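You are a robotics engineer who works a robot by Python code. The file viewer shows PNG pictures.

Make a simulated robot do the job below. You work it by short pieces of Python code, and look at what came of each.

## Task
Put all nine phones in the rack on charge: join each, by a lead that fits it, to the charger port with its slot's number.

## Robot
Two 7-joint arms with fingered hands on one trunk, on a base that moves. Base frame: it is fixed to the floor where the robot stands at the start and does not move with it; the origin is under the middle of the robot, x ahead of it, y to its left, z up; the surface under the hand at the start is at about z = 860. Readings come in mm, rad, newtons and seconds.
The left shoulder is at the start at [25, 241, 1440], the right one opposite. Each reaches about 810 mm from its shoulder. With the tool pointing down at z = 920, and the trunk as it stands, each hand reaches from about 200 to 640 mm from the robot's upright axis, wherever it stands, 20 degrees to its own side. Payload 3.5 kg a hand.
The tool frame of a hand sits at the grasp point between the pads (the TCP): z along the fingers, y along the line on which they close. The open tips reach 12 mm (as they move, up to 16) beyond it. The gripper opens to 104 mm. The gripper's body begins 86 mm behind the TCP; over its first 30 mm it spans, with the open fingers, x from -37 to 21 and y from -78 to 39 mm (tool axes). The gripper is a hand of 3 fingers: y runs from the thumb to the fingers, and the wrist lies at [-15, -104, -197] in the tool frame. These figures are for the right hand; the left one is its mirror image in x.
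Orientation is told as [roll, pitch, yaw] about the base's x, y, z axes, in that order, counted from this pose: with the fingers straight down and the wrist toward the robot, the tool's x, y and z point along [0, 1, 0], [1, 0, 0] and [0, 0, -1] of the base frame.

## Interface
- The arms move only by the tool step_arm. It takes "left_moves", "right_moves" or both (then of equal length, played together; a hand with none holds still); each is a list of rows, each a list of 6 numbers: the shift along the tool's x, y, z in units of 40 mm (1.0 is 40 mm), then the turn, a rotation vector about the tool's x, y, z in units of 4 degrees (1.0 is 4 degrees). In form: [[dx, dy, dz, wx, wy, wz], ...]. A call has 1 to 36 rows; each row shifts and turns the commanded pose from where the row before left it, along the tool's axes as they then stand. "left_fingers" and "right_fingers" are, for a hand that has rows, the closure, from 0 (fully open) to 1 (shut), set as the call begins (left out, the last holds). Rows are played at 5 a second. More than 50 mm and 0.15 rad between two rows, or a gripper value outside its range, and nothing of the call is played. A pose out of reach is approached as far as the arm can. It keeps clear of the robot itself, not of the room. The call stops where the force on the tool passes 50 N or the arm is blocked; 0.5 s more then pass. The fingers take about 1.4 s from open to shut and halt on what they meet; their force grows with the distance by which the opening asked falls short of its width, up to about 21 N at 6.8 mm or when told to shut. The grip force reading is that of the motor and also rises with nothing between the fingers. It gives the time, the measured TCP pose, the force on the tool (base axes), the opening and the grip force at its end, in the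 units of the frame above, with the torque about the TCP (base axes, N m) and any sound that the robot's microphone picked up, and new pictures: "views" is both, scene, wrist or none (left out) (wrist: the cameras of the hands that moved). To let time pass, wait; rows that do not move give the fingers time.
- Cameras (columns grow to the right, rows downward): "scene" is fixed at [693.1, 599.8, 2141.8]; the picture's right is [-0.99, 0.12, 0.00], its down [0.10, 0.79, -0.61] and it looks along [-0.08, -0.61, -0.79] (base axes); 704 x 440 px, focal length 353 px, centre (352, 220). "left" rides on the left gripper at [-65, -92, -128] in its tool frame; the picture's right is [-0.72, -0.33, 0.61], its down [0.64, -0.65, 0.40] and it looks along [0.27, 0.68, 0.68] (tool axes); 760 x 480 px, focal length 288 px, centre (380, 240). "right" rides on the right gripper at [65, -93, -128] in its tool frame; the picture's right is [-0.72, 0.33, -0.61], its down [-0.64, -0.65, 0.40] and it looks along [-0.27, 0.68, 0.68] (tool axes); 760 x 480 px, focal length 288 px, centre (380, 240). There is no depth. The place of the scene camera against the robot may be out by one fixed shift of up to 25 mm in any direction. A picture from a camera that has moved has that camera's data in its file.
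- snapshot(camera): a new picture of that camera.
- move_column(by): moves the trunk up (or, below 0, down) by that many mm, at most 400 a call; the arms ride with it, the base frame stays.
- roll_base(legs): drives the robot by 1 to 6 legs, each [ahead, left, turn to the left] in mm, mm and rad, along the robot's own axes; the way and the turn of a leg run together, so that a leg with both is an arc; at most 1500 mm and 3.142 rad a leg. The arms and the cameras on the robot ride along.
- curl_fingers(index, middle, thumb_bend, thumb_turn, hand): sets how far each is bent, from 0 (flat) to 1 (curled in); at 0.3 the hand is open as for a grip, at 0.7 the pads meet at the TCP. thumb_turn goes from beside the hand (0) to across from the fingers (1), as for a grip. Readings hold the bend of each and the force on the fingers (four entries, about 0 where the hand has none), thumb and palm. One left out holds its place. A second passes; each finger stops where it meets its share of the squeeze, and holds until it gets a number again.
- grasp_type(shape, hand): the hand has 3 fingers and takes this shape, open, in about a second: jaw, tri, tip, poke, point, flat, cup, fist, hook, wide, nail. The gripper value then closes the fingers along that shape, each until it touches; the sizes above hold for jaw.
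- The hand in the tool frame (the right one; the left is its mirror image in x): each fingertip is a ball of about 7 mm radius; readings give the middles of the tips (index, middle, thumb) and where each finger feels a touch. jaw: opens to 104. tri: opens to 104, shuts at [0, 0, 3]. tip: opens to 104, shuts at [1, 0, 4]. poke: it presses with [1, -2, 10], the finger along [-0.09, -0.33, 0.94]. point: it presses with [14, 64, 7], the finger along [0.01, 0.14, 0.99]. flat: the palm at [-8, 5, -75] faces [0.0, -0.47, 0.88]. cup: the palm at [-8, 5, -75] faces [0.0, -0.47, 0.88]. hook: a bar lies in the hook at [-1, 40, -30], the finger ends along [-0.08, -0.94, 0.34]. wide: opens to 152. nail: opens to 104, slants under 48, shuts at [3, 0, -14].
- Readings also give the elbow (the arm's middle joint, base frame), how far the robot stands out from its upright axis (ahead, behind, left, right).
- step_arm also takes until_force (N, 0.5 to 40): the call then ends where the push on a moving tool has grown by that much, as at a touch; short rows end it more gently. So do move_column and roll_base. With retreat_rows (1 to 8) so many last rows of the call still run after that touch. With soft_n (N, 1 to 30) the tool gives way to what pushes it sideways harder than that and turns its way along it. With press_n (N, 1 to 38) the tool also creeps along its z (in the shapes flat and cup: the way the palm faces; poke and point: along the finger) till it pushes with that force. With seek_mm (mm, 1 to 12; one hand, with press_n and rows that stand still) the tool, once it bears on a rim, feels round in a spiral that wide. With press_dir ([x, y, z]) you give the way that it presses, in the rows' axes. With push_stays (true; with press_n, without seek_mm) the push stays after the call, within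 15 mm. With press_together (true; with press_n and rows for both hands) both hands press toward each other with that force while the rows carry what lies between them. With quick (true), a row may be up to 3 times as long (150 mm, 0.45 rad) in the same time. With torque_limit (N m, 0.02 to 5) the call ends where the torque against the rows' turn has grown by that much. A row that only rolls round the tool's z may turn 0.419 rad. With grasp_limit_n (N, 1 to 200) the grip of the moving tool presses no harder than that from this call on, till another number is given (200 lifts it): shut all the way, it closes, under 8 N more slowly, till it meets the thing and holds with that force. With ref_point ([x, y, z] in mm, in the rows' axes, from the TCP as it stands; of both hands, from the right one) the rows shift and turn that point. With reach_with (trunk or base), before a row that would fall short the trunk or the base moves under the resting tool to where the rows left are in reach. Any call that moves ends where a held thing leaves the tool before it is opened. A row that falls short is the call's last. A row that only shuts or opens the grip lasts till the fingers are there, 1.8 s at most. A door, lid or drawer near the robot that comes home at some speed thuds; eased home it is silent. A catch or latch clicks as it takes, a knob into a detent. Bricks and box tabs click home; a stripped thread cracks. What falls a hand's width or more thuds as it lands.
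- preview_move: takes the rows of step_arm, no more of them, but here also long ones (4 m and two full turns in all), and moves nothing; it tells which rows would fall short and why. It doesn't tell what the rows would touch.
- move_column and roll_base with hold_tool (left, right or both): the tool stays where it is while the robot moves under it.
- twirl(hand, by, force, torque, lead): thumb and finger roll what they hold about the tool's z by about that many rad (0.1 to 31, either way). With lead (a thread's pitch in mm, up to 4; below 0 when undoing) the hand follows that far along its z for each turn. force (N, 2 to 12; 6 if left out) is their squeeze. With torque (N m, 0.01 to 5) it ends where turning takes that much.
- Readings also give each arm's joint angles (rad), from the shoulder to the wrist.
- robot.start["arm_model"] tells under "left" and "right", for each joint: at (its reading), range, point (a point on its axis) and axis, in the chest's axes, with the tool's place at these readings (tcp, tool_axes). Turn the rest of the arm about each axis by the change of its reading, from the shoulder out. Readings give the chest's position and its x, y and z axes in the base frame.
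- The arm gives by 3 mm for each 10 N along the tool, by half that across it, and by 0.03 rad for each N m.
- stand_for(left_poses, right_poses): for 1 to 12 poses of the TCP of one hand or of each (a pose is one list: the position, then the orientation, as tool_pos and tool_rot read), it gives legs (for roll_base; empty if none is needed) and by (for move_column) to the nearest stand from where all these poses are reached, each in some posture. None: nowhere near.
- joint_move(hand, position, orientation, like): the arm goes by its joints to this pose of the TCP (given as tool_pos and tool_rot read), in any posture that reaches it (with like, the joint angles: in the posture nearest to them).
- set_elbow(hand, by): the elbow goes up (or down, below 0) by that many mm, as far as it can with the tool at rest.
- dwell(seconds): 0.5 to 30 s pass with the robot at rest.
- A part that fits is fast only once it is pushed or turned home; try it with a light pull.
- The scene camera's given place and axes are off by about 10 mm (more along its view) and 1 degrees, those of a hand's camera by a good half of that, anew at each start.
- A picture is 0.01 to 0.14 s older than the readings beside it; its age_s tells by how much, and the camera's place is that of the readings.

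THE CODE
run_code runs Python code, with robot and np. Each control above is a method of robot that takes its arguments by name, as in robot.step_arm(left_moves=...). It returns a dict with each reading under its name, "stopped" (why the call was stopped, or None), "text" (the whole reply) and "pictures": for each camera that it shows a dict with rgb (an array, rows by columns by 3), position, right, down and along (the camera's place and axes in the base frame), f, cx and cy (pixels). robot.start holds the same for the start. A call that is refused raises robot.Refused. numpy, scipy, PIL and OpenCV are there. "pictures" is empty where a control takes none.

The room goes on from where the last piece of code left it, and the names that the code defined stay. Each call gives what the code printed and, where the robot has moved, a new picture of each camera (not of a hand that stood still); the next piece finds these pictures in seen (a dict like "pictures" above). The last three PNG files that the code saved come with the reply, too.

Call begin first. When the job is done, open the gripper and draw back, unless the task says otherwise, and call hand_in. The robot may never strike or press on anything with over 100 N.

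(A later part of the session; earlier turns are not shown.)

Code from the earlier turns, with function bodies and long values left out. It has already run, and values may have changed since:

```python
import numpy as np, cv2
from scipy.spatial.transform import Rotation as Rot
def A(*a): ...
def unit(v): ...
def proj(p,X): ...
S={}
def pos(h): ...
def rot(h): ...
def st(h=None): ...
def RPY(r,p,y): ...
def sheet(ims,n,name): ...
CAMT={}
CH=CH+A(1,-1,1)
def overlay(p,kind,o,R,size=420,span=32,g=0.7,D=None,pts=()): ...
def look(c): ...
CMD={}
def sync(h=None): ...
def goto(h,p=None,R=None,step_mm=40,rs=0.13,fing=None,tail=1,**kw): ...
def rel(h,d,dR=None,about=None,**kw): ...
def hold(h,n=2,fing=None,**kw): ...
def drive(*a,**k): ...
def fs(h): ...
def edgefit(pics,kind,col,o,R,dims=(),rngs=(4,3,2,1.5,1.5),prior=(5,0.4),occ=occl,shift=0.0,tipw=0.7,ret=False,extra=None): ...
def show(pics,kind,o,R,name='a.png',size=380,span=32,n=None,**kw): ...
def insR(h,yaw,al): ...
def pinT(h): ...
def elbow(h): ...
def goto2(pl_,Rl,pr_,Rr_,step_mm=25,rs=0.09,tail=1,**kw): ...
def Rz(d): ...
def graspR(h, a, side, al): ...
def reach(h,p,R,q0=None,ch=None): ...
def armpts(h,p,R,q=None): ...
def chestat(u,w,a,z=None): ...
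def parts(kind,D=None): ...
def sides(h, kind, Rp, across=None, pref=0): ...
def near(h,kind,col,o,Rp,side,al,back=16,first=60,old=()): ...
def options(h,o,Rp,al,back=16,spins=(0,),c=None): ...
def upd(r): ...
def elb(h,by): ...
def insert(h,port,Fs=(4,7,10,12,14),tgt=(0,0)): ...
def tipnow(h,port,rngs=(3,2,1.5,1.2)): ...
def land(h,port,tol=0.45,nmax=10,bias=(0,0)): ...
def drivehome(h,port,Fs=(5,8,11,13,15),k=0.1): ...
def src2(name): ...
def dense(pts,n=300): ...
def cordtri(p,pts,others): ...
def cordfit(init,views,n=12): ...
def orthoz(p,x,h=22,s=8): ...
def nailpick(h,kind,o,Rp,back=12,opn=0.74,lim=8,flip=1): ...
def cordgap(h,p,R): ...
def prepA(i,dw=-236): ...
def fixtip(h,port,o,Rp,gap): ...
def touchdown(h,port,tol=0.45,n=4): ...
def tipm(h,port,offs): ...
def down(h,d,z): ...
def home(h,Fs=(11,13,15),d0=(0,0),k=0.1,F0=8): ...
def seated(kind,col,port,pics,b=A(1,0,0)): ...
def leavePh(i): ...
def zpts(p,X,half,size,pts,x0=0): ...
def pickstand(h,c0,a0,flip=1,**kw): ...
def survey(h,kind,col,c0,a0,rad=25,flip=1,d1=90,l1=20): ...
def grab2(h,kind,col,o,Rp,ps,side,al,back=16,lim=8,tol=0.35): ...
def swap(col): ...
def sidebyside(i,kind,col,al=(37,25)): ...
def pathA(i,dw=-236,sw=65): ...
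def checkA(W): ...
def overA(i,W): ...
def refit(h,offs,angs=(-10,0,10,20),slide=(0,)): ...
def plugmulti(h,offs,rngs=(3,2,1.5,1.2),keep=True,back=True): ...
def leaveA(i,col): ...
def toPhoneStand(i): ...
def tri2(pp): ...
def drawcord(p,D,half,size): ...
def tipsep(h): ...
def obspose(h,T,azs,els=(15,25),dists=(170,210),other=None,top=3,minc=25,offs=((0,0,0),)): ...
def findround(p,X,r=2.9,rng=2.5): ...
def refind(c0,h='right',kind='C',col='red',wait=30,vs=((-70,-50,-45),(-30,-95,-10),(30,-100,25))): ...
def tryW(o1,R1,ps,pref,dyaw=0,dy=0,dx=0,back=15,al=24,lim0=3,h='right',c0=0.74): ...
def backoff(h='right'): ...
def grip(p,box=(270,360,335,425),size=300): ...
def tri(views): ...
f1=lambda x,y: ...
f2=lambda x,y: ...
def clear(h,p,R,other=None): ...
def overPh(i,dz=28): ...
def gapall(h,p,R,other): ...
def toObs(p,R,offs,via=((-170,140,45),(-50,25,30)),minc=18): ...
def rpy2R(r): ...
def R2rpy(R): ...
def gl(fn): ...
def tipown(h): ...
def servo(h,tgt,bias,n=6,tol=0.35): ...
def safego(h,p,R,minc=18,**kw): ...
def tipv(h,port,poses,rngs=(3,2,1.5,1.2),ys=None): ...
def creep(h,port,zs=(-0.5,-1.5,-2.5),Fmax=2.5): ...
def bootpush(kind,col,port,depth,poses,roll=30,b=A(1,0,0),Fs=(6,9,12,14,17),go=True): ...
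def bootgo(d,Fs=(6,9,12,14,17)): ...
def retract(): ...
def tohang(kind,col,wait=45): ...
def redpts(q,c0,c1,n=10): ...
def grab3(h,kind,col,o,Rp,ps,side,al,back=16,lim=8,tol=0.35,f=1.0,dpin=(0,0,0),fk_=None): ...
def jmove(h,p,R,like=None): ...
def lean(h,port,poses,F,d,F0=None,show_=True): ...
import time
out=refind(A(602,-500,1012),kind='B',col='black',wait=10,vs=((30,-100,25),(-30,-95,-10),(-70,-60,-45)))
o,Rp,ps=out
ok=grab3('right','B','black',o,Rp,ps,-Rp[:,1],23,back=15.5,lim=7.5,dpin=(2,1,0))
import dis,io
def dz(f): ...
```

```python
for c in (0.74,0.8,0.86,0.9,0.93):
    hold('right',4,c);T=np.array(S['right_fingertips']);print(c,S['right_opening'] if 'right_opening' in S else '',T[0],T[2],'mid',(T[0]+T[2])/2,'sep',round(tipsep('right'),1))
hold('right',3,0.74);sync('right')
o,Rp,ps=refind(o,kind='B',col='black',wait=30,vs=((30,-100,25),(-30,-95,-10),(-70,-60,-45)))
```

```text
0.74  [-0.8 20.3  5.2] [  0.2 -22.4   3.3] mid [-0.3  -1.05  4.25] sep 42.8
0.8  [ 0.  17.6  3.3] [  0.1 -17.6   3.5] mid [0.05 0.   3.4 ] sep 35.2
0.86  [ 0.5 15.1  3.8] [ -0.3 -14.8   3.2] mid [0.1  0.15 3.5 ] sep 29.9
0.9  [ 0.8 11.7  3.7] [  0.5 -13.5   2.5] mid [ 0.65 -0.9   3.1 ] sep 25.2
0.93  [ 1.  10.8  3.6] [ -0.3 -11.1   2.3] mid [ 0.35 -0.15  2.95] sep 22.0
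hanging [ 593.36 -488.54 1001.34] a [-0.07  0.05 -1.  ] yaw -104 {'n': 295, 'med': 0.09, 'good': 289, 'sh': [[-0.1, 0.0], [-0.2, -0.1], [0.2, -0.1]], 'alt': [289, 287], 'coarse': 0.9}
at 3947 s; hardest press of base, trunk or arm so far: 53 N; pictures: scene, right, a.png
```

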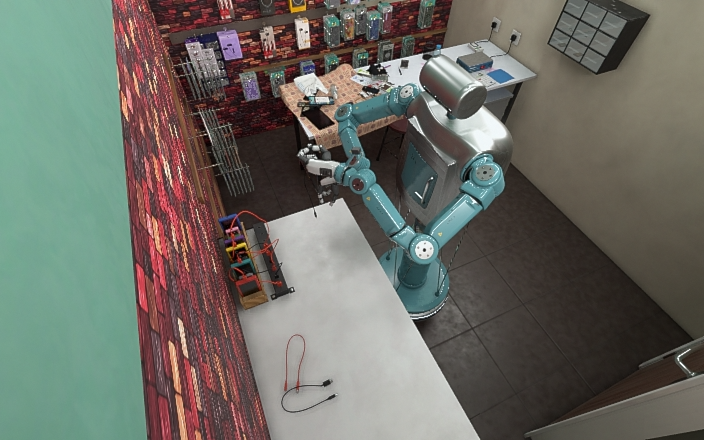

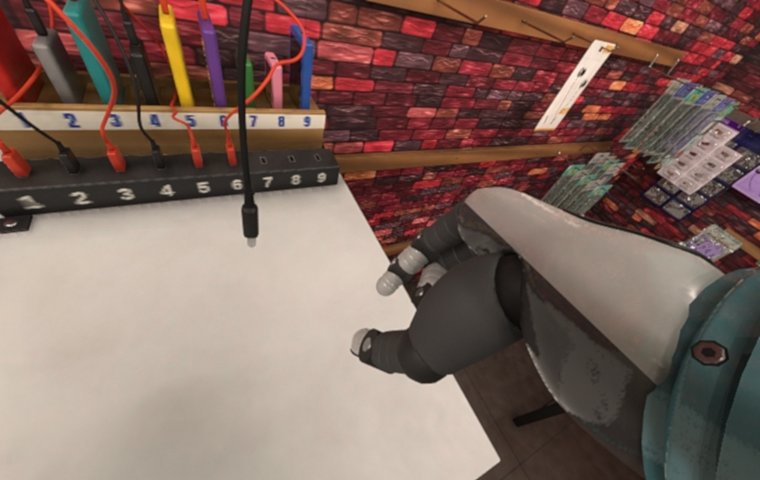

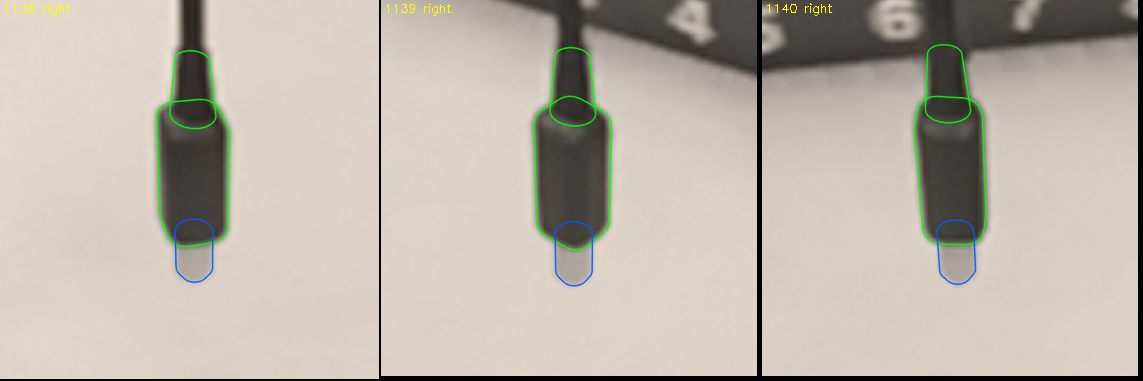

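```python
hold('right',3,0.79);sync('right')
s_=sides('right','B',Rp,pref=-10)
ok=grab3('right','B','black',o,Rp,ps,s_,23,back=15.5,lim=7.5,dpin=(0.3,1,0))
print(ok,tipsep('right'))
```

```text
grasp yaw -14
views {'n': 425, 'med': 0.09, 'good': 422, 'sh': [[0.7, -0.8], [1.3, -1.4], [1.7, -2.1], [-1.5, 2.1], [-1.5, 2.9]]}
off [ 9.09 -1.89  2.96] moved [-1.6  0.7 -0.6] {'n': 61, 'med': 0.07, 'good': 61}
off [-0.53  2.14 -0.82] moved [ 0.8 -0.4 -0. ] {'n': 50, 'med': 0.07, 'good': 50}
off [-0.3   0.43 -0.86] moved [ 0.9 -0.4  0. ] {'n': 44, 'med': 0.1, 'good': 44}
off [0.38 0.08 0.78] moved [ 1.2 -0.6  0.2] {'n': 44, 'med': 0.08, 'good': 44}
off [ 0.78  0.19 -0.27] moved [ 1.3 -0.5  0.2] {'n': 45, 'med': 0.08, 'good': 43}
right w 0.4 gf 3.1 ff [0.1, 0.0, 0.1, 0.0, 0.0, 0.0] tips [[2.1, 5.5, 3.9], [-8.8, -4.2, -53.3], [-0.3, -6.3, 3.1]] touch [] F [0.2 0.  0.7]
False 12.068139873236472
at 3965 s; hardest press of base, trunk or arm so far: 53 N; pictures: scene, right, a.png
```

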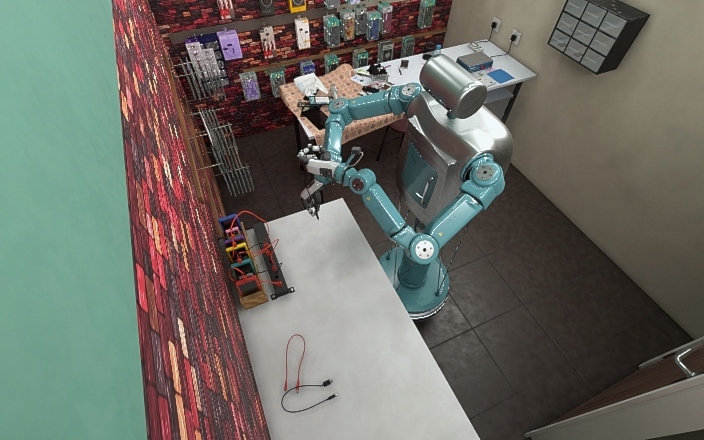

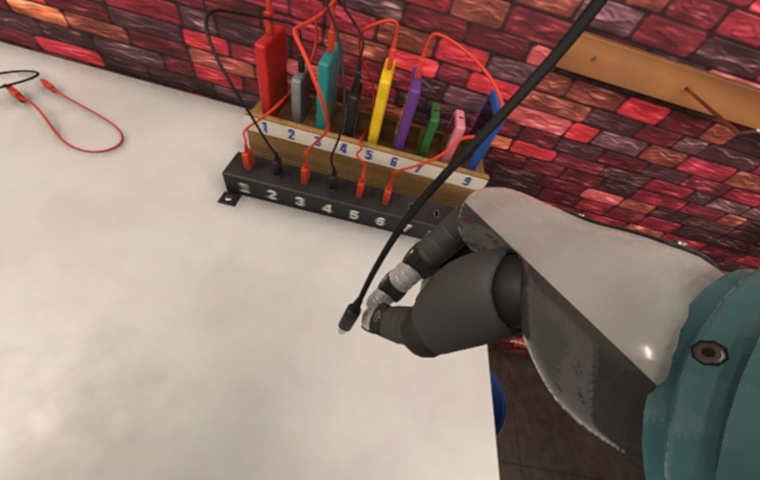

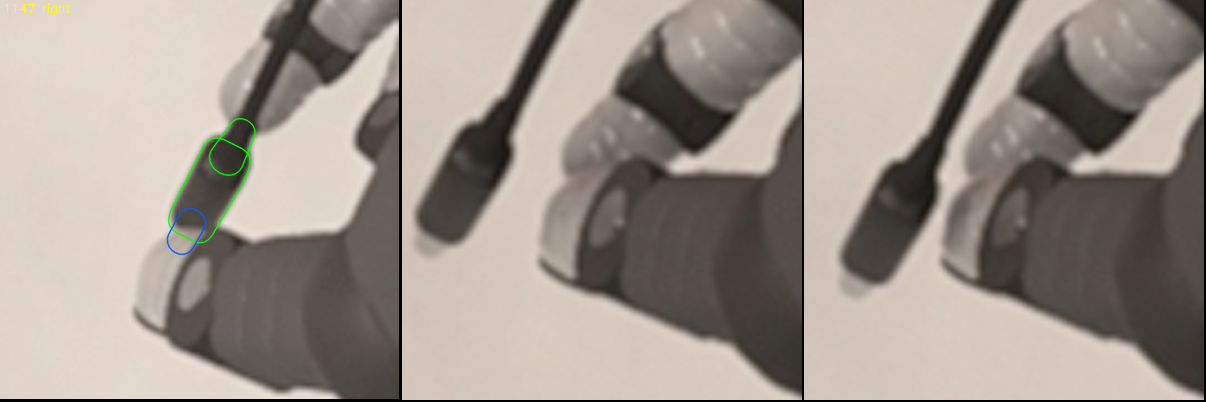

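```python
backoff('right');fs('left')
upd(robot.dwell(seconds=30))
o,Rp,ps=refind(o,kind='B',col='black',wait=45,vs=((30,-100,25),(-30,-95,-10),(-70,-60,-45)))
def swing(h,kind,col,o,Rp,n=6,dt=0.0):
    X=[]
    for i in range(n):
        hold(h,1);b=look(h);o2,R2,i2=edgefit([b],kind,col,o,Rp,prior=(0.8,0.03),rngs=(5,3,2,1.5));X.append(proj(b,o2))
    X=np.array(X);print('swing px',np.ptp(X,axis=0).round(2));return X
print(swing('right','B','black',o,Rp))
```

```text
left w 10.2 gf 9.6 ff [10.8, 0.0, 0.0, 0.1, 11.0, 0.0] tips [[-2.7, 12.0, -13.7], [9.4, -3.3, -58.1], [-2.7, -15.0, -15.4]] touch ['left_touch: [[-2.1, 6.3, -12.2], -, [-3.0, -9.2, -13.8]]'] F [ 0.7 -0.6  0.5]
hanging [ 594.24 -487.92 1000.86] a [-0.08  0.05 -1.  ] yaw -14 {'n': 295, 'med': 0.09, 'good': 290, 'sh': [[-0.3, 0.3], [-0.1, -0.1], [0.1, -0.3]], 'alt': [290, 290], 'coarse': 0.85}
swing px [0.77 0.24]
[[249.89 231.56]
 [249.5  231.67]
 [249.51 231.45]
 [249.17 231.63]
 [249.67 231.53]
 [249.94 231.43]]
at 4055 s; hardest press of base, trunk or arm so far: 53 N; pictures: scene, right, a.png
```

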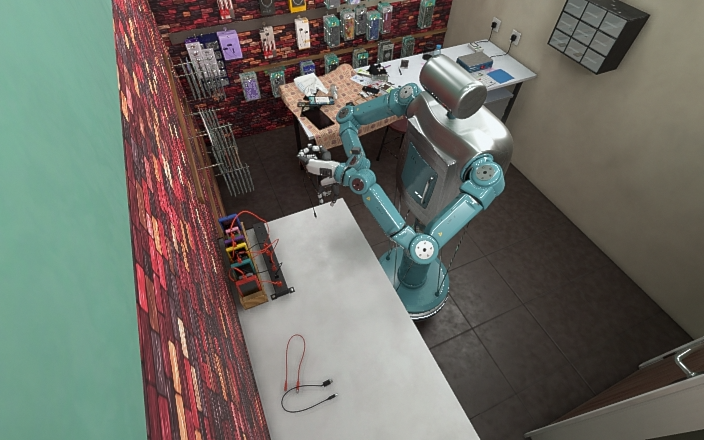

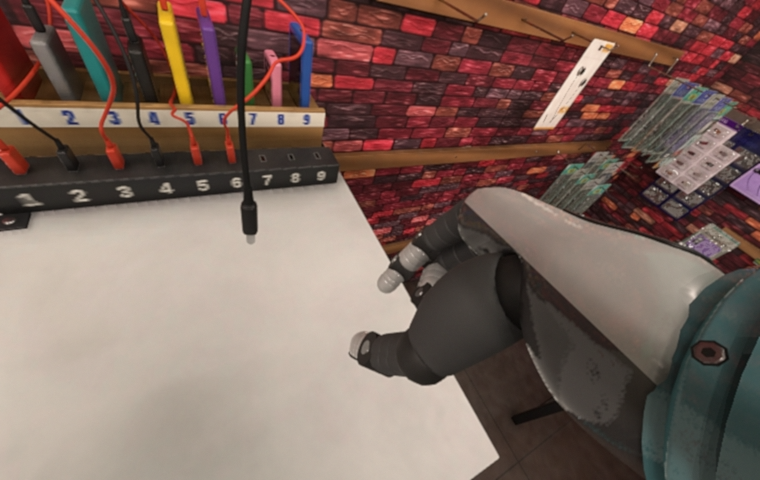

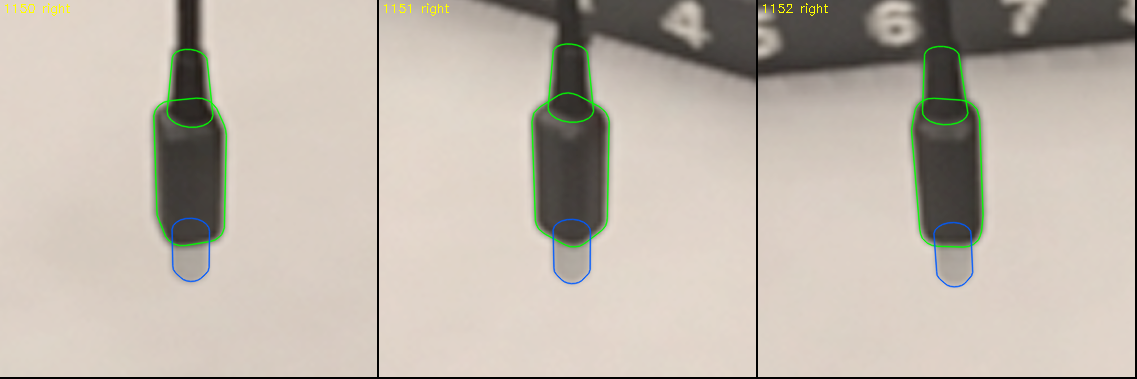

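```python
def around(h,kind,col,o,Rp,ps,pref,al=23,back=15,dpin=(0,1,0),dyaw=0,c0=0.76):
    s=sides(h,kind,Rp,pref=pref);R=graspR(h,Rp[:,0],s,al);G=o-back*Rp[:,0];V=list(ps);hold(h,2,c0);sync(h)
    for k,dd in enumerate((70,35,18)):
        goto(h,G-R@pinT(h)-s*dd,R,step_mm=18 if k==0 else 10,tail=4)
        if k:V.append(look(h))
    o2,R2,info=edgefit(V,kind,col,o,Rp,prior=(3,0.15),rngs=(5,3,2,1.5,1.2),shift=0.3);print(o2,R2[:,0],info)
    s=sides(h,kind,R2,pref=pref);s=Rot.from_rotvec(-R2[:,0]*np.radians(dyaw)).as_matrix()@s;R=graspR(h,R2[:,0],s,al);G=o2-back*R2[:,0];pin=pinT(h)+A(*dpin)
    goto(h,G-R@pin-s*8,R,step_mm=6,rs=0.05,tail=4)
    for it in range(6):
        b=look(h);o3,R3,i2=edgefit([b],kind,col,o2,R2,prior=(0.6,0.02),rngs=(4,3,2,1.5));d=o3-back*R3[:,0]-(b['vt'][0]+b['vt'][1]@pin)
        if it and abs(d@s)<0.35 and np.linalg.norm(d)<0.9:break
        rel(h,d,step_mm=4,tail=4)
    print('off',b['vt'][1].T@d,'moved',(o3-o2).round(1),i2);return o3,R3,b
def closesteps(h,kind,o3,R3,cs=(0.83,0.88,0.92,0.955,1.0),I=None):
    I=I or []
    for c in cs:
        hold(h,4,c,grasp_limit_n=3);p1=look(h);I.append(overlay(p1,kind,o3,R3,size=380,span=28));print(c,'sep',round(tipsep(h),1),np.round(S[h+'_finger forces'],1),np.array(S[h+'_fingertips'])[[0,2]].round(1).tolist())
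    sheet(I,3,'a.png')
o3,R3,b=around('right','B','black',o,Rp,ps,-10,dpin=(-0.7,1,0))
closesteps('right','B',o3,R3,cs=(0.83,0.88,0.92),I=[overlay(b,'B',o3,R3,size=380,span=28)])
```

```text
grasp yaw -14
[ 593.93 -487.94 1000.76] [-0.08  0.05 -1.  ] {'n': 434, 'med': 0.1, 'good': 422, 'sh': [[0.2, 0.0], [0.1, -0.5], [-0.1, -0.7], [-0.1, 0.7], [-0.0, 0.7]]}
grasp yaw -13
off [ 0.36  0.76 -0.08] moved [-0.6 -0.3 -0.6] {'n': 48, 'med': 0.07, 'good': 48}
0.83 sep 31.4 [0.1 0.  0.  0.  0.  0. ] [[1.3, 15.2, 3.6], [0.2, -16.2, 3.0]]
0.88 sep 27.4 [0.  0.  0.  0.1 0.  0. ] [[1.3, 13.6, 4.5], [1.1, -13.7, 2.5]]
0.92 sep 20.5 [0.1 0.  0.  0.  0.  0.1] [[1.7, 10.4, 3.4], [0.0, -10.0, 2.3]]
at 4074 s; hardest press of base, trunk or arm so far: 53 N; pictures: scene, right, a.png
```

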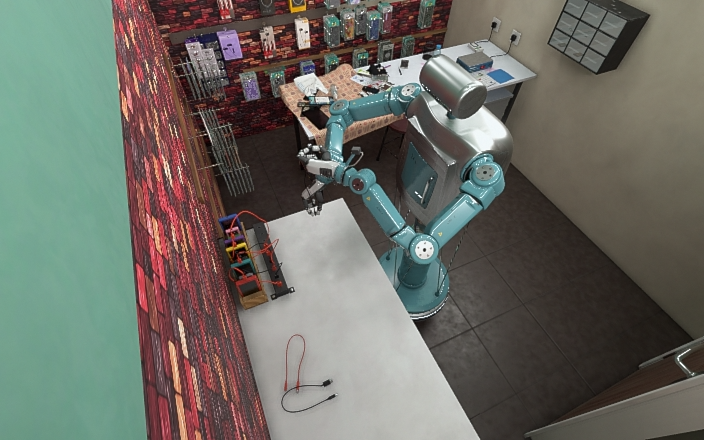

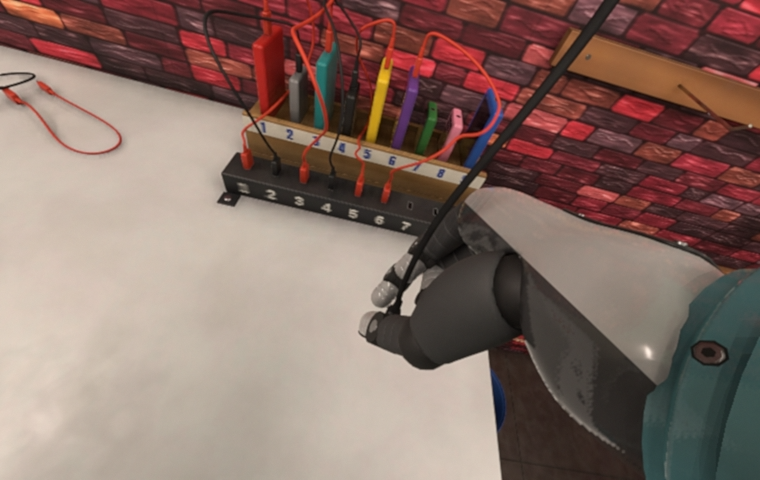

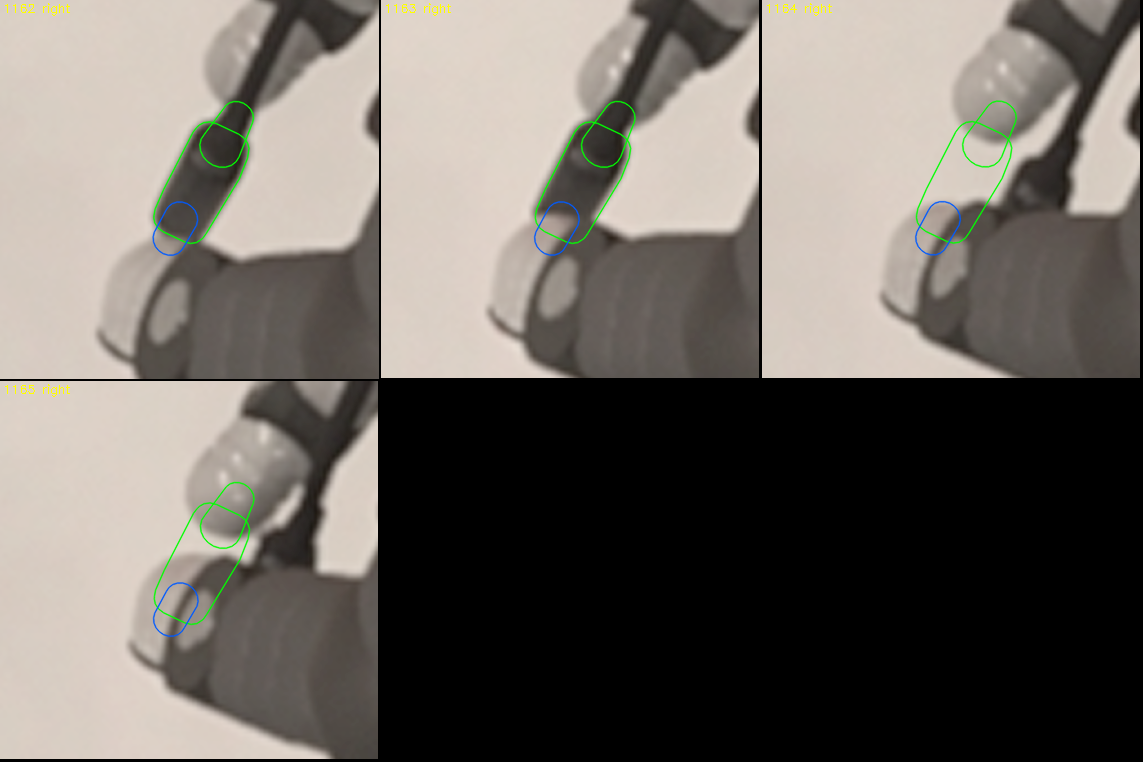

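```python
backoff('right')
upd(robot.dwell(seconds=30))
o,Rp,ps=refind(o,kind='B',col='black',wait=45,vs=((30,-100,25),(-30,-95,-10),(-70,-60,-45)))
o3,R3,b=around('right','B','black',o,Rp,ps,-10,back=14.5,dpin=(0.3,0.5,0),c0=0.78)
closesteps('right','B',o3,R3,cs=(1.0,),I=[overlay(b,'B',o3,R3,size=380,span=28)])
```

```text
hanging [ 595.23 -487.63  999.98] a [-0.07  0.06 -1.  ] yaw -15 {'n': 287, 'med': 0.09, 'good': 284, 'sh': [[0.3, -0.4], [-0.5, 0.1], [0.6, 0.2]], 'alt': [284, 284], 'coarse': 0.88}
grasp yaw -15
[ 594.9  -487.72  999.95] [-0.07  0.05 -1.  ] {'n': 430, 'med': 0.1, 'good': 425, 'sh': [[0.7, -0.7], [-0.4, -0.3], [0.4, -0.1], [-0.2, 0.5], [0.3, 0.8]]}
grasp yaw -14
off [-0.18 -0.11 -0.21] moved [-1.3 -0.6 -0.6] {'n': 45, 'med': 0.04, 'good': 45}
1.0 sep 19.2 [2.8 0.  0.  0.1 2.9 0. ] [[0.6, 7.2, 3.9], [0.5, -12.0, 3.2]]
at 4177 s; hardest press of base, trunk or arm so far: 53 N; pictures: scene, right, a.png
```

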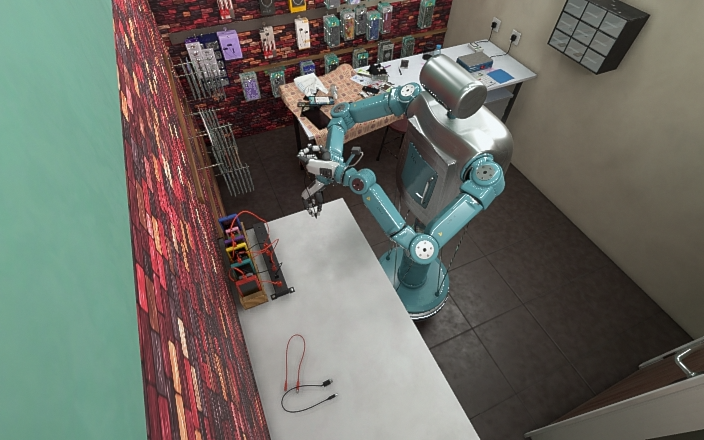

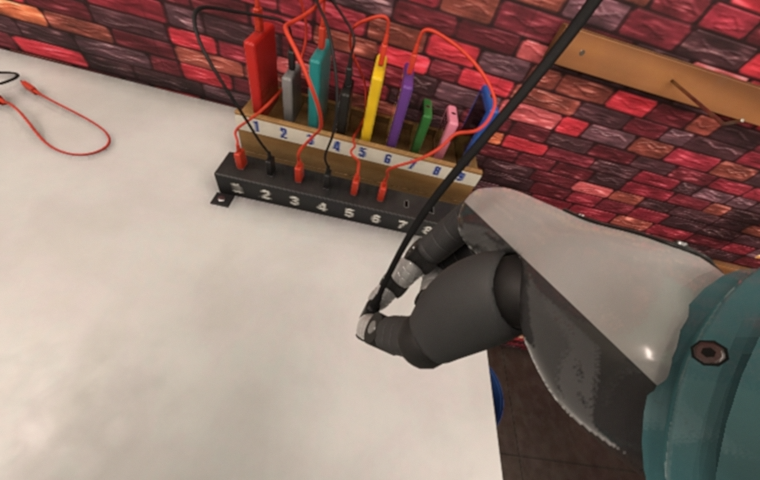

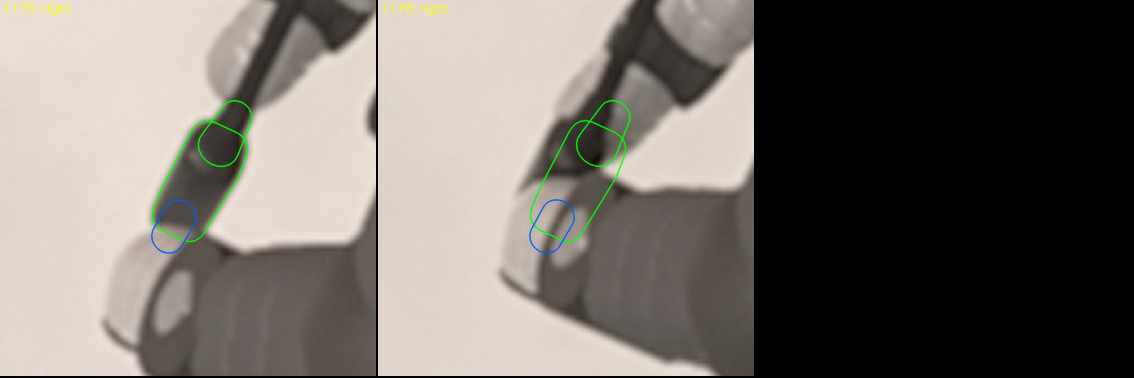

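```python
I=[]
for L in(4.5,6,7.5):
    hold('right',4,1.0,grasp_limit_n=L);p1=look('right');I.append(overlay(p1,'B',o3,R3,size=380,span=28));print(L,round(tipsep('right'),1),np.round(S['right_finger forces'],1))
    if tipsep('right')<16:break
upd(robot.dwell(seconds=5));p1=look('right');I.append(overlay(p1,'B',o3,R3,size=380,span=28));fs('right');print(tipsep('right'))
sheet(I,4,'a.png')
```

```text
4.5 18.5 [4.  0.  0.  0.1 3.9 0. ]
6 18.5 [5.9 0.  0.  0.1 5.9 0. ]
7.5 18.5 [7.4 0.  0.1 0.  7.4 0.1]
right w 4.4 gf 7.8 ff [7.5, 0.0, 0.0, 0.0, 7.4, 0.0] tips [[1.5, 6.8, 4.1], [-8.7, -1.8, -57.0], [-0.1, -11.6, 3.7]] touch ['right_touch: [[1.0, 2.7, 3.4], -, [1.3, -5.9, 2.2]]'] F [-0.4 -0.6 -0.5]
18.473765182008783
at 4185 s; hardest press of base, trunk or arm so far: 53 N; pictures: scene, a.png
```

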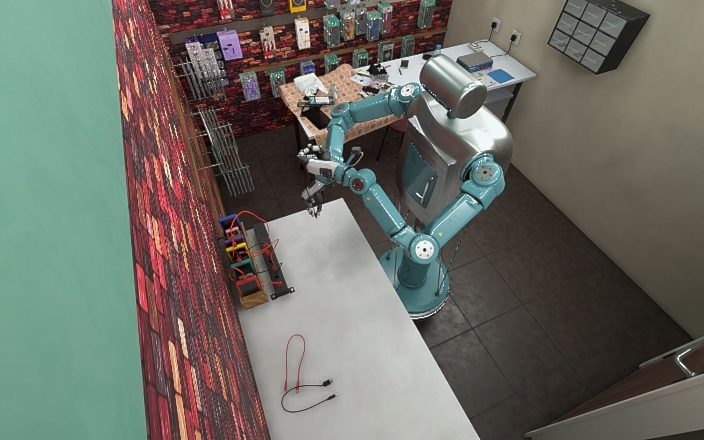

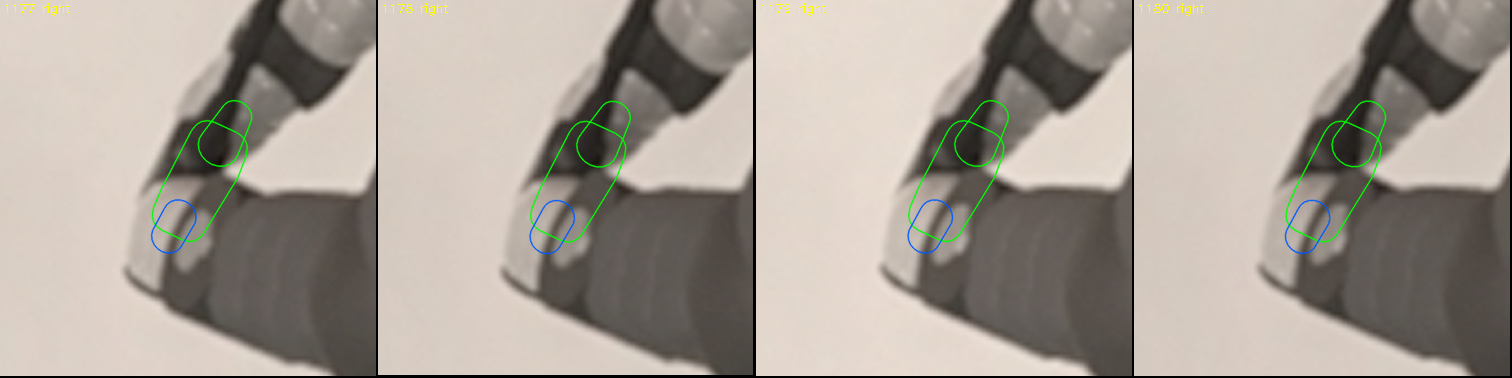

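```python
o,Rp,ps=swap('black');print(tipsep('right'));st()
```

```text
right w 4.2 gf 7.2 ff [6.4, 0.0, 0.1, 0.0, 6.4, 0.0] tips [[1.5, 6.8, 4.1], [-8.7, -1.8, -57.0], [-0.1, -11.6, 3.7]] touch ['right_touch: [[0.8, 2.7, 4.1], -, [0.3, -6.0, 2.5]]'] F [ 0.1 -0.1  0.4]
right w 4.5 gf 7.4 ff [6.6, 0.0, 0.0, 0.1, 6.6, 0.1] tips [[1.1, 7.6, 4.0], [-8.7, -1.8, -57.0], [0.8, -11.0, 2.2]] touch ['right_touch: [[0.8, 2.5, 4.3], -, [0.9, -6.0, 3.5]]'] F [ 0.  -0.2 -1.3]
hanging [ 610.97 -468.17  993.45] a [ 0.37  0.05 -0.93] b [ 0.6  -0.77  0.2 ] c [-0.71 -0.63 -0.32] {'n': 225, 'med': 0.07, 'good': 207, 'sh': [[-0.0, 0.1], [0.1, -0.0]], 'alt': [207, 118, 92, 88], 'coarse': 0.89}
spin 0 k 2 s 1 across W rpy [-18. -11. -52.] cord dir [ 0.3   0.2  -0.93] e 0.0 mg 0.65 el [ 403. -113. 1250.] wr [ 580. -313. 1167.]
spin 0 k 1 s 1 across T rpy [-49. -19.  42.] cord dir [ 0.72  0.32 -0.62] e 0.0 mg 0.29 el [ 236. -215. 1057.] wr [ 397. -441. 1087.]
18.689301752607026
left p [ 660.86 -390.19  975.3 ] rpy [-25.1  -0.1 -40.2] F [-0.5 -1.2  0.6] w 26.6 gf 0.2 q [ 1.3   0.17 -1.6   0.67  2.11 -0.76 -0.4 ]
right p [ 600.32 -519.15 1274.9 ] rpy [ -0.1 -10.    0.2] F [ 0.1 -0.1  0. ] w 4.5 gf 7.5 q [ 1.73  0.58 -1.29  1.88  0.98 -1.6   1.19]
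base [  73.18 -400.51   -0.01] chest [  91.95 -398.01 1329.7 ] t 4233.9 stopped None
at 4234 s; hardest press of base, trunk or arm so far: 53 N; pictures: scene, right, left, a.png
```

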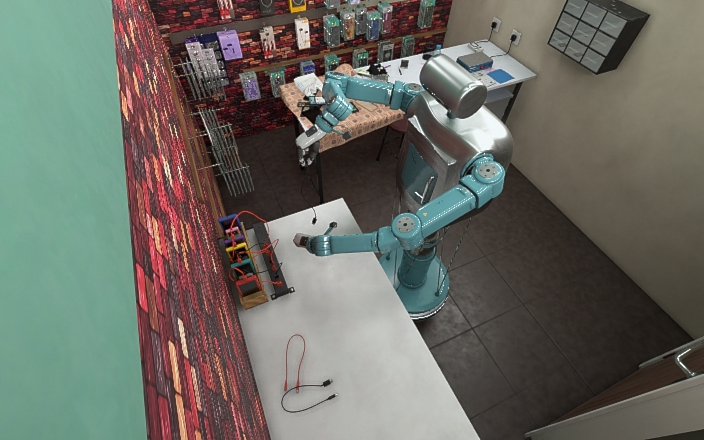

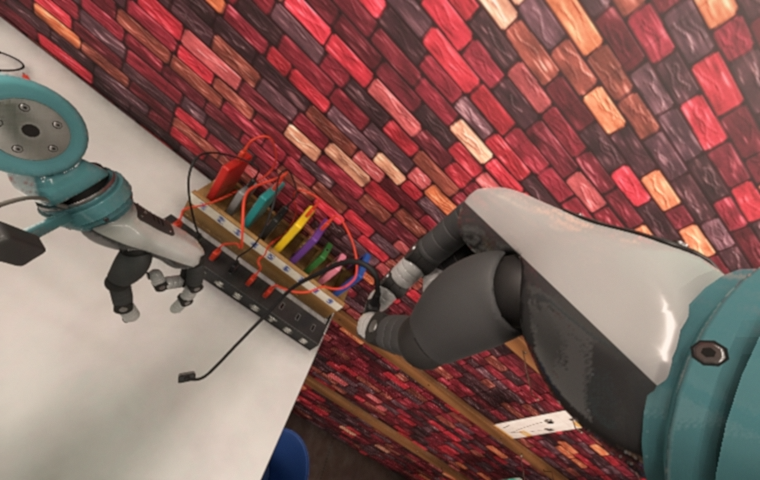

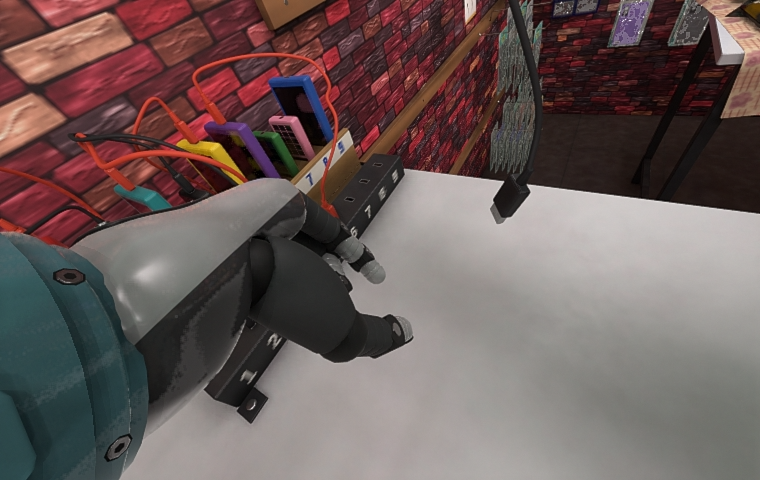

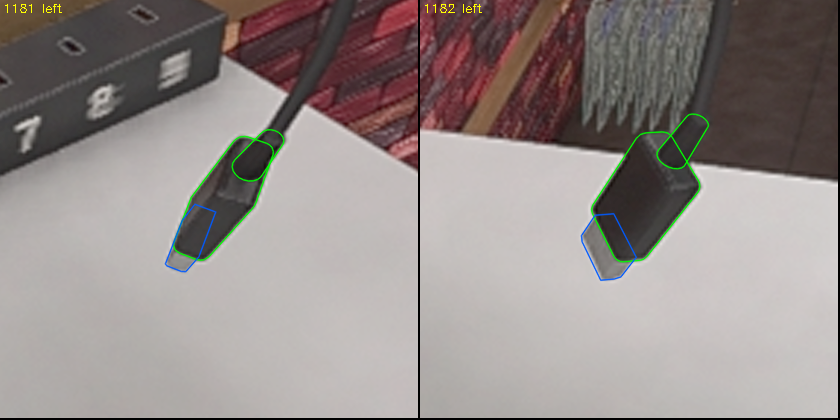

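```python
options('left',o,Rp,46)
R=graspR('left',Rp[:,0],Rp[:,1],46);G=o-16*Rp[:,0]
print(clear('left',G,R,armpts('right',pos('right'),rot('right'))))
q=np.array(S['left_joint angles'])
for p_,R_ in (((600,-340,1010),RPY(-35,-10,0)),((560,-400,1010),RPY(-50,-15,30)),(G-Rp[:,1]*45,R),(G,R)):
    r=reach('left',A(*p_),R_,q);q=r['q'];print(r['e'],r['mg'],r['el'],r['wr'],q.round(2))
p,R_=CH[6]+A(0,0,15),insR('left',90,46);print(cordgap('left',p,R_))
p,R_=CH[6]+A(0,0,15),insR('left',90,55);print(cordgap('left',p,R_))
p,R_=CH[6]+A(0,0,15),insR('left',90,38);print(cordgap('left',p,R_))
```

```text
spin 0 k 2 s 1 across W rpy [-27. -11. -52.] cord dir [ 0.45  0.2  -0.87] e 0.0 mg 0.61 el [ 396. -125. 1223.] wr [ 603. -299. 1153.]
spin 0 k 1 s 1 across T rpy [-58. -19.  42.] cord dir [ 0.8   0.32 -0.5 ] e 0.0 mg 0.23 el [ 191. -230. 1045.] wr [ 393. -424. 1062.]
127.75680152859047
3.0 0.03 [ 396.  -53. 1358.] [ 471. -211. 1140.] [ 1.81  0.42 -2.54  1.79  2.83  0.61 -0.03]
0.0 0.22 [ 266.  -65. 1084.] [ 366. -326. 1094.] [ 0.57  0.4  -1.22  1.9   2.64  1.16 -0.97]
0.0 0.54 [ 261. -129. 1065.] [ 366. -389. 1053.] [ 0.53  0.19 -1.25  1.63  2.32  1.22 -0.73]
0.0 0.46 [ 280. -168. 1076.] [ 393. -423. 1062.] [ 0.6   0.06 -1.23  1.47  2.35  1.19 -0.74]
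{2: 145, 3: 84, 1: 179, 4: 69, 5: 33, 6: -4}
{2: 145, 3: 89, 1: 180, 4: 70, 5: 34, 6: -2}
{2: 144, 3: 81, 1: 178, 4: 66, 5: 32, 6: -7}
at 4234 s; hardest press of base, trunk or arm so far: 53 N; pictures: none, as the robot has not moved
```

```python
q0=np.array(S['left_joint angles'])
for sp in(-20,-35,-50,-65):
    Z=Rz(sp);pr_=pos('right');o_=pr_+Z@(o-pr_);Rp_=Z@Rp
    R=graspR('left',Rp_[:,0],Rp_[:,1],46);G=o_-16*Rp_[:,0];q=q0
    rr=reach('right',pr_,Z@rot('right'))
    print('spin',sp,'o',o_.round(),np.degrees(R2rpy(R)).round(),'right',rr['e'],rr['mg'],rr['el'])
    for p_,R_ in ((G-Rp_[:,1]*70,R),(G,R),((600,-450,990),insR('left',-15,42))):
        r=reach('left',A(*p_),R_,q);q=r['q'];print('   ',r['e'],r['mg'],r['el'],r['wr'],q.round(2))
```

```text
spin -20 o [ 628. -475.  993.] [-58. -19.  22.] right 0.0 0.15 [ 390. -746. 1377.]
    0.0 0.33 [ 158. -189. 1031.] [ 417. -293. 1048.] [ 0.11 -0.07 -0.37  1.66 -0.02 -0.38  0.94]
    0.0 0.12 [ 180. -252. 1048.] [ 438. -358. 1062.] [ 0.19 -0.28 -0.35  1.49 -0.17 -0.36  0.92]
    0.0 0.5 [ 296. -146. 1087.] [ 536. -285. 1126.] [ 0.62  0.09 -0.57  1.37  0.8  -0.96  0.47]
spin -35 o [ 638. -483.  993.] [-58. -19.   7.] right 0.0 0.03 [ 395. -715. 1398.]
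    0.0 0.59 [ 351.  -43. 1179.] [ 482. -253. 1048.] [ 1.07  0.49 -1.73  1.45  2.27  0.5  -0.06]
    0.0 0.4 [ 372.  -96. 1183.] [ 485. -322. 1062.] [ 1.12  0.3  -1.76  1.37  2.46  0.57 -0.18]
    0.0 0.03 [ 410. -103. 1298.] [ 536. -285. 1126.] [ 1.58  0.26 -2.24  1.37  2.83  0.09 -0.11]
spin -50 o [ 646. -495.  993.] [-58. -19.  -8.] right 0.0 0.03 [ 390. -681. 1438.]
    0.0 0.55 [ 326.  -89. 1123.] [ 555. -231. 1048.] [ 0.8   0.31 -1.04  1.07  2.31 -0.27 -0.6 ]
    0.0 0.55 [ 343. -114. 1135.] [ 540. -299. 1062.] [ 0.89  0.24 -1.24  1.12  2.31 -0.08 -0.49]
    0.0 0.03 [ 410. -103. 1298.] [ 536. -285. 1126.] [ 1.58  0.26 -2.24  1.37  2.83  0.09 -0.11]
spin -65 o [ 651. -507.  993.] [-58. -19. -23.] right 0.0 0.03 [ 383. -640. 1461.]
    6.9 0.16 [ 378. -196. 1185.] [ 622. -231. 1053.] [ 1.07 -0.04 -0.96  0.2   2.48 -0.89 -0.99]
    0.0 0.43 [ 363. -175. 1157.] [ 599. -291. 1062.] [ 0.97  0.03 -1.06  0.62  2.42 -0.62 -0.79]
    0.0 0.8 [ 373.  -69. 1199.] [ 536. -285. 1127.] [ 1.15  0.4  -1.53  1.37  1.11 -0.41  1.06]
at 4234 s; hardest press of base, trunk or arm so far: 53 N; pictures: none, as the robot has not moved
```

```python
def standsearch(seqL,seqR,us=(75,120),ws=(-300,-400,-500),yaws=(-.3,0,.3,.5),zs=(1200,1270,1330),top=8):
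    out=[];qL0=np.array(S['left_joint angles']);qR0=np.array(S['right_joint angles'])
    for u in us:
      for w in ws:
        for a in yaws:
          for z in zs:
            ch=chestat(u,w,a,z);res=[];ok=True
            for h,seq,q in(('left',seqL,qL0),('right',seqR,qR0)):
                for p_,R_ in seq:
                    r=reach(h,A(*p_),R_,q,ch);q=r['q'];res.append((h,r))
                    if r['e']>0.5:ok=False;break
                if not ok:break
            if not ok:continue
            sc=min(min(r['mg'],0.5,(-r['q'][5])*0.7,(r['el'][2]-1000)/200) for h,r in res)
            out.append((round(sc,2),u,w,a,z,[(h[0],r['mg'],r['q'][5],r['el'][2]) for h,r in res]))
    out.sort(key=lambda x:-x[0])
    for x in out[:top]:print(x)
    return out
for sp in(0,-20):
    Z=Rz(sp);pr_=pos('right');o_=pr_+Z@(o-pr_);Rp_=Z@Rp
    R=graspR('left',Rp_[:,0],Rp_[:,1],45);G=o_-16*Rp_[:,0];print('spin',sp)
    t0=time.time();_=standsearch([(G-Rp_[:,1]*60,R),(G,R)],[(pr_,Z@rot('right'))],top=5);print(time.time()-t0)
```

```text
spin 0
(0.18, 120, -400, -0.3, 1330, [('l', 0.29, np.float64(-0.72), np.float64(1040.0)), ('l', 0.18, np.float64(-0.76), np.float64(1038.0)), ('r', 0.48, np.float64(-1.53), np.float64(1374.0))])
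(np.float64(0.16), 75, -300, -0.3, 1330, [('l', 0.29, np.float64(-1.04), np.float64(1033.0)), ('l', 0.17, np.float64(-1.03), np.float64(1052.0)), ('r', 0.65, np.float64(-1.36), np.float64(1361.0))])
(np.float64(0.16), 75, -400, 0, 1330, [('l', 0.29, np.float64(-0.73), np.float64(1031.0)), ('l', 0.16, np.float64(-0.75), np.float64(1046.0)), ('r', 0.4, np.float64(-1.61), np.float64(1366.0))])
(np.float64(0.16), 120, -300, -0.3, 1330, [('l', 0.28, np.float64(-1.08), np.float64(1031.0)), ('l', 0.16, np.float64(-1.07), np.float64(1045.0)), ('r', 0.58, np.float64(-1.43), np.float64(1361.0))])
(np.float64(0.14), 75, -400, -0.3, 1330, [('l', 0.36, np.float64(-0.79), np.float64(1029.0)), ('l', 0.26, np.float64(-0.82), np.float64(1031.0)), ('r', 0.57, np.float64(-1.44), np.float64(1373.0))])
16.74724006652832
spin -20
(np.float64(0.16), 120, -500, -0.3, 1330, [('l', 0.4, np.float64(-0.35), np.float64(1044.0)), ('l', 0.41, np.float64(-0.45), np.float64(1031.0)), ('r', 0.21, np.float64(-1.8), np.float64(1395.0))])
(np.float64(0.14), 75, -400, -0.3, 1330, [('l', 0.34, np.float64(-0.42), np.float64(1027.0)), ('l', 0.19, np.float64(-0.43), np.float64(1034.0)), ('r', 0.34, np.float64(-1.67), np.float64(1385.0))])
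(np.float64(0.14), 75, -500, -0.3, 1330, [('l', 0.52, np.float64(-0.38), np.float64(1036.0)), ('l', 0.45, np.float64(-0.46), np.float64(1027.0)), ('r', 0.16, np.float64(-1.68), np.float64(1393.0))])
(0.13, 75, -400, 0, 1330, [('l', 0.31, np.float64(-0.4), np.float64(1032.0)), ('l', 0.13, np.float64(-0.38), np.float64(1048.0)), ('r', 0.13, np.float64(-1.87), np.float64(1377.0))])
(0.13, 120, -400, -0.3, 1330, [('l', 0.29, np.float64(-0.39), np.float64(1034.0)), ('l', 0.13, np.float64(-0.41), np.float64(1039.0)), ('r', 0.23, np.float64(-1.78), np.float64(1386.0))])
17.187434673309326
at 4234 s; hardest press of base, trunk or arm so far: 53 N; pictures: none, as the robot has not moved
```

```python
goto('left',(600,-350,1010),RPY(-30,-5,-15),step_mm=20)
drive(90,-400,-0.28,hold_tool='both');st()
R=graspR('left',Rp[:,0],Rp[:,1],45);G=o-16*Rp[:,0]
goto('left',(560,-370,1010),RPY(-45,-14,18),step_mm=15,rs=0.08);st()
goto('left',G-Rp[:,1]*80,R,step_mm=15,rs=0.08);st();print(elbow('left'));fs('right')
```

```text
left p [ 598.98 -351.46 1009.8 ] rpy [-29.8  -5.3 -15.1] F [-1.  -0.5 -0.3] w 26.6 gf 0.0 q [ 1.22  1.1  -1.66  2.01  0.49 -0.54  1.64]
right p [ 600.5  -520.66 1274.7 ] rpy [ -0.1 -10.   -0.2] F [ 0.3  0.4 -0.8] w 5.4 gf 7.6 q [ 1.75  0.25 -1.3   1.66  0.98 -1.49  1.08]
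base [  90.33 -394.3    -0.28] chest [ 107.87 -403.42 1324.8 ] t 4239.3 stopped None
left p [ 559.22 -368.64 1010.3 ] rpy [-45.  -14.2  18.1] F [-0.3 -0.5  0. ] w 26.6 gf 0.1 q [ 0.69  0.94 -1.41  2.25 -0.41 -1.23  2.41]
right p [ 600.67 -520.81 1274.7 ] rpy [ -0.1 -10.   -0.2] F [-0.5 -0.7  0.6] w 5.4 gf 7.2 q [ 1.75  0.25 -1.3   1.66  0.98 -1.49  1.09]
base [  90.33 -394.3    -0.28] chest [ 107.9  -403.32 1325.1 ] t 4241.3 stopped None
left p [ 557.17 -407.85  992.1 ] rpy [-57.2 -18.5  41.7] F [ 1.   0.4 -0.2] w 26.6 gf 0.1 q [ 0.54  0.55 -1.42  1.98 -0.78 -1.62  2.59]
right p [ 600.63 -520.59 1274.8 ] rpy [ -0.1 -10.   -0.2] F [ 0.1 -0.9 -0.3] w 5.4 gf 7.6 q [ 1.74  0.25 -1.3   1.66  0.98 -1.48  1.09]
base [  90.33 -394.3    -0.28] chest [ 107.96 -403.13 1325.3 ] t 4243.1 stopped None
[ 354.96  -86.35 1084.7 ]
right w 5.4 gf 7.6 ff [6.7, 0.0, 0.0, 0.0, 6.5, 0.0] tips [[2.6, 6.3, 4.0], [-8.7, -1.8, -57.0], [1.6, -11.3, 2.1]] touch ['right_touch: [[1.1, 2.6, 3.5], -, [1.9, -6.5, 3.4]]'] F [ 0.1 -0.9 -0.3]
at 4243 s; hardest press of base, trunk or arm so far: 53 N; pictures: scene, left
```

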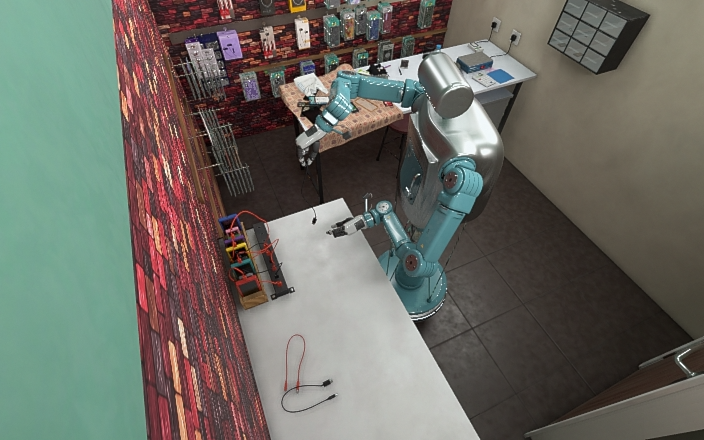

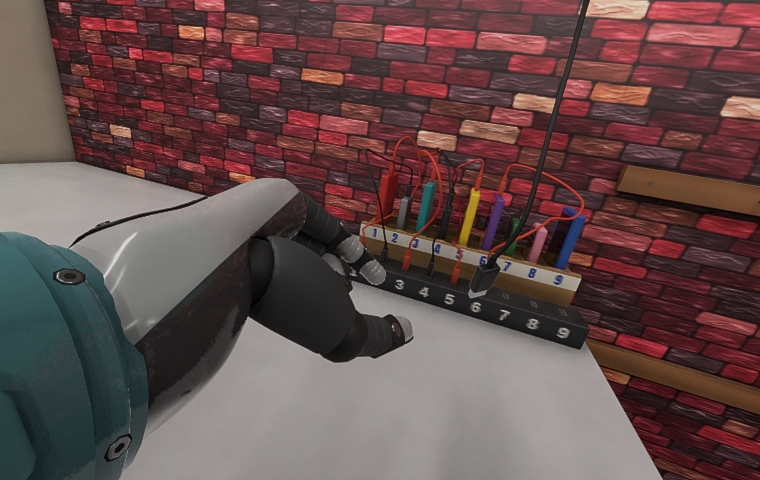

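```python
t,Rc=CAMT['left']
for dz_ in(0,-30,-50):
  for dd in(45,22,0):
    p_=G+A(0,0,dz_)-R@pinT('left')-Rp[:,1]*dd;C=p_+R@t;v=unit(o+A(0,0,dz_)-C);k=(880-C[2])/v[2];print(dz_,dd,C.round(),'hits',(C+k*v).round(),round(clear('left',p_,R)))
```

```text
0 45 [ 422. -464. 1098.] hits [ 816. -473.  880.] 121
0 22 [ 436. -482. 1102.] hits [ 793. -454.  880.] 126
0 0 [ 449. -499. 1106.] hits [ 773. -438.  880.] 130
-30 45 [ 422. -464. 1068.] hits [ 762. -472.  880.] 91
-30 22 [ 436. -482. 1072.] hits [ 745. -458.  880.] 96
-30 0 [ 449. -499. 1076.] hits [ 730. -446.  880.] 100
-50 45 [ 422. -464. 1048.] hits [ 726. -471.  880.] 71
-50 22 [ 436. -482. 1052.] hits [ 713. -460.  880.] 76
-50 0 [ 449. -499. 1056.] hits [ 702. -451.  880.] 80
at 4243 s; hardest press of base, trunk or arm so far: 53 N; pictures: none, as the robot has not moved
```

```python
goto2(CMD['left'][0]+A(0,0,-45),None,CMD['right'][0]+A(0,0,-45),None,step_mm=4)
upd(robot.dwell(seconds=30));o=o+A(0,0,-45);G=o-16*Rp[:,0]
V=[look('left')]
goto('left',G-Rp[:,1]*70+A(10,30,45),RPY(-35,-12,15),step_mm=15,rs=0.08,tail=4);V.append(look('left'))
goto('left',G-Rp[:,1]*70+A(30,30,45),RPY(-25,-5,-15),step_mm=15,rs=0.08,tail=4);V.append(look('left'))
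o,Rp,info=edgefit(V,'A','black',o,Rp,prior=(4,0.2),rngs=(7,5,3,2,1.5),shift=1);print(o,Rp.round(2),info);ps=V
show(V,'A',o,Rp,size=400,span=40);st();fs('right')
```

```text
[ 613.02 -468.09  948.44] [[ 0.38  0.57 -0.73]
 [ 0.04 -0.79 -0.61]
 [-0.92  0.2  -0.32]] {'n': 206, 'med': 0.12, 'good': 177, 'sh': [[0.2, 0.0], [0.0, 0.1], [0.3, 0.1]]}
left p [ 593.25 -385.11  994.9 ] rpy [-25.2  -5.  -15.2] F [-0.1 -0.5 -0.4] w 26.6 gf 0.1 q [ 1.11  0.97 -1.53  2.    0.44 -0.74  1.6 ]
right p [ 599.53 -520.06 1230.9 ] rpy [ -0.  -10.   -0.2] F [ 0.2  0.4 -0.6] w 4.4 gf 7.7 q [ 1.66  0.27 -1.35  1.71  0.89 -1.45  1.13]
base [  90.33 -394.3    -0.28] chest [ 107.84 -402.47 1324.9 ] t 4280.5 stopped None
right w 4.4 gf 7.7 ff [7.2, 0.0, 0.0, 0.1, 7.3, 0.0] tips [[2.5, 7.0, 4.3], [-8.7, -1.8, -57.0], [2.0, -11.0, 3.3]] touch ['right_touch: [[2.3, 2.9, 4.2], -, [1.5, -6.2, 3.2]]'] F [ 0.2  0.4 -0.6]
at 4281 s; hardest press of base, trunk or arm so far: 53 N; pictures: scene, right, left, a.png
```

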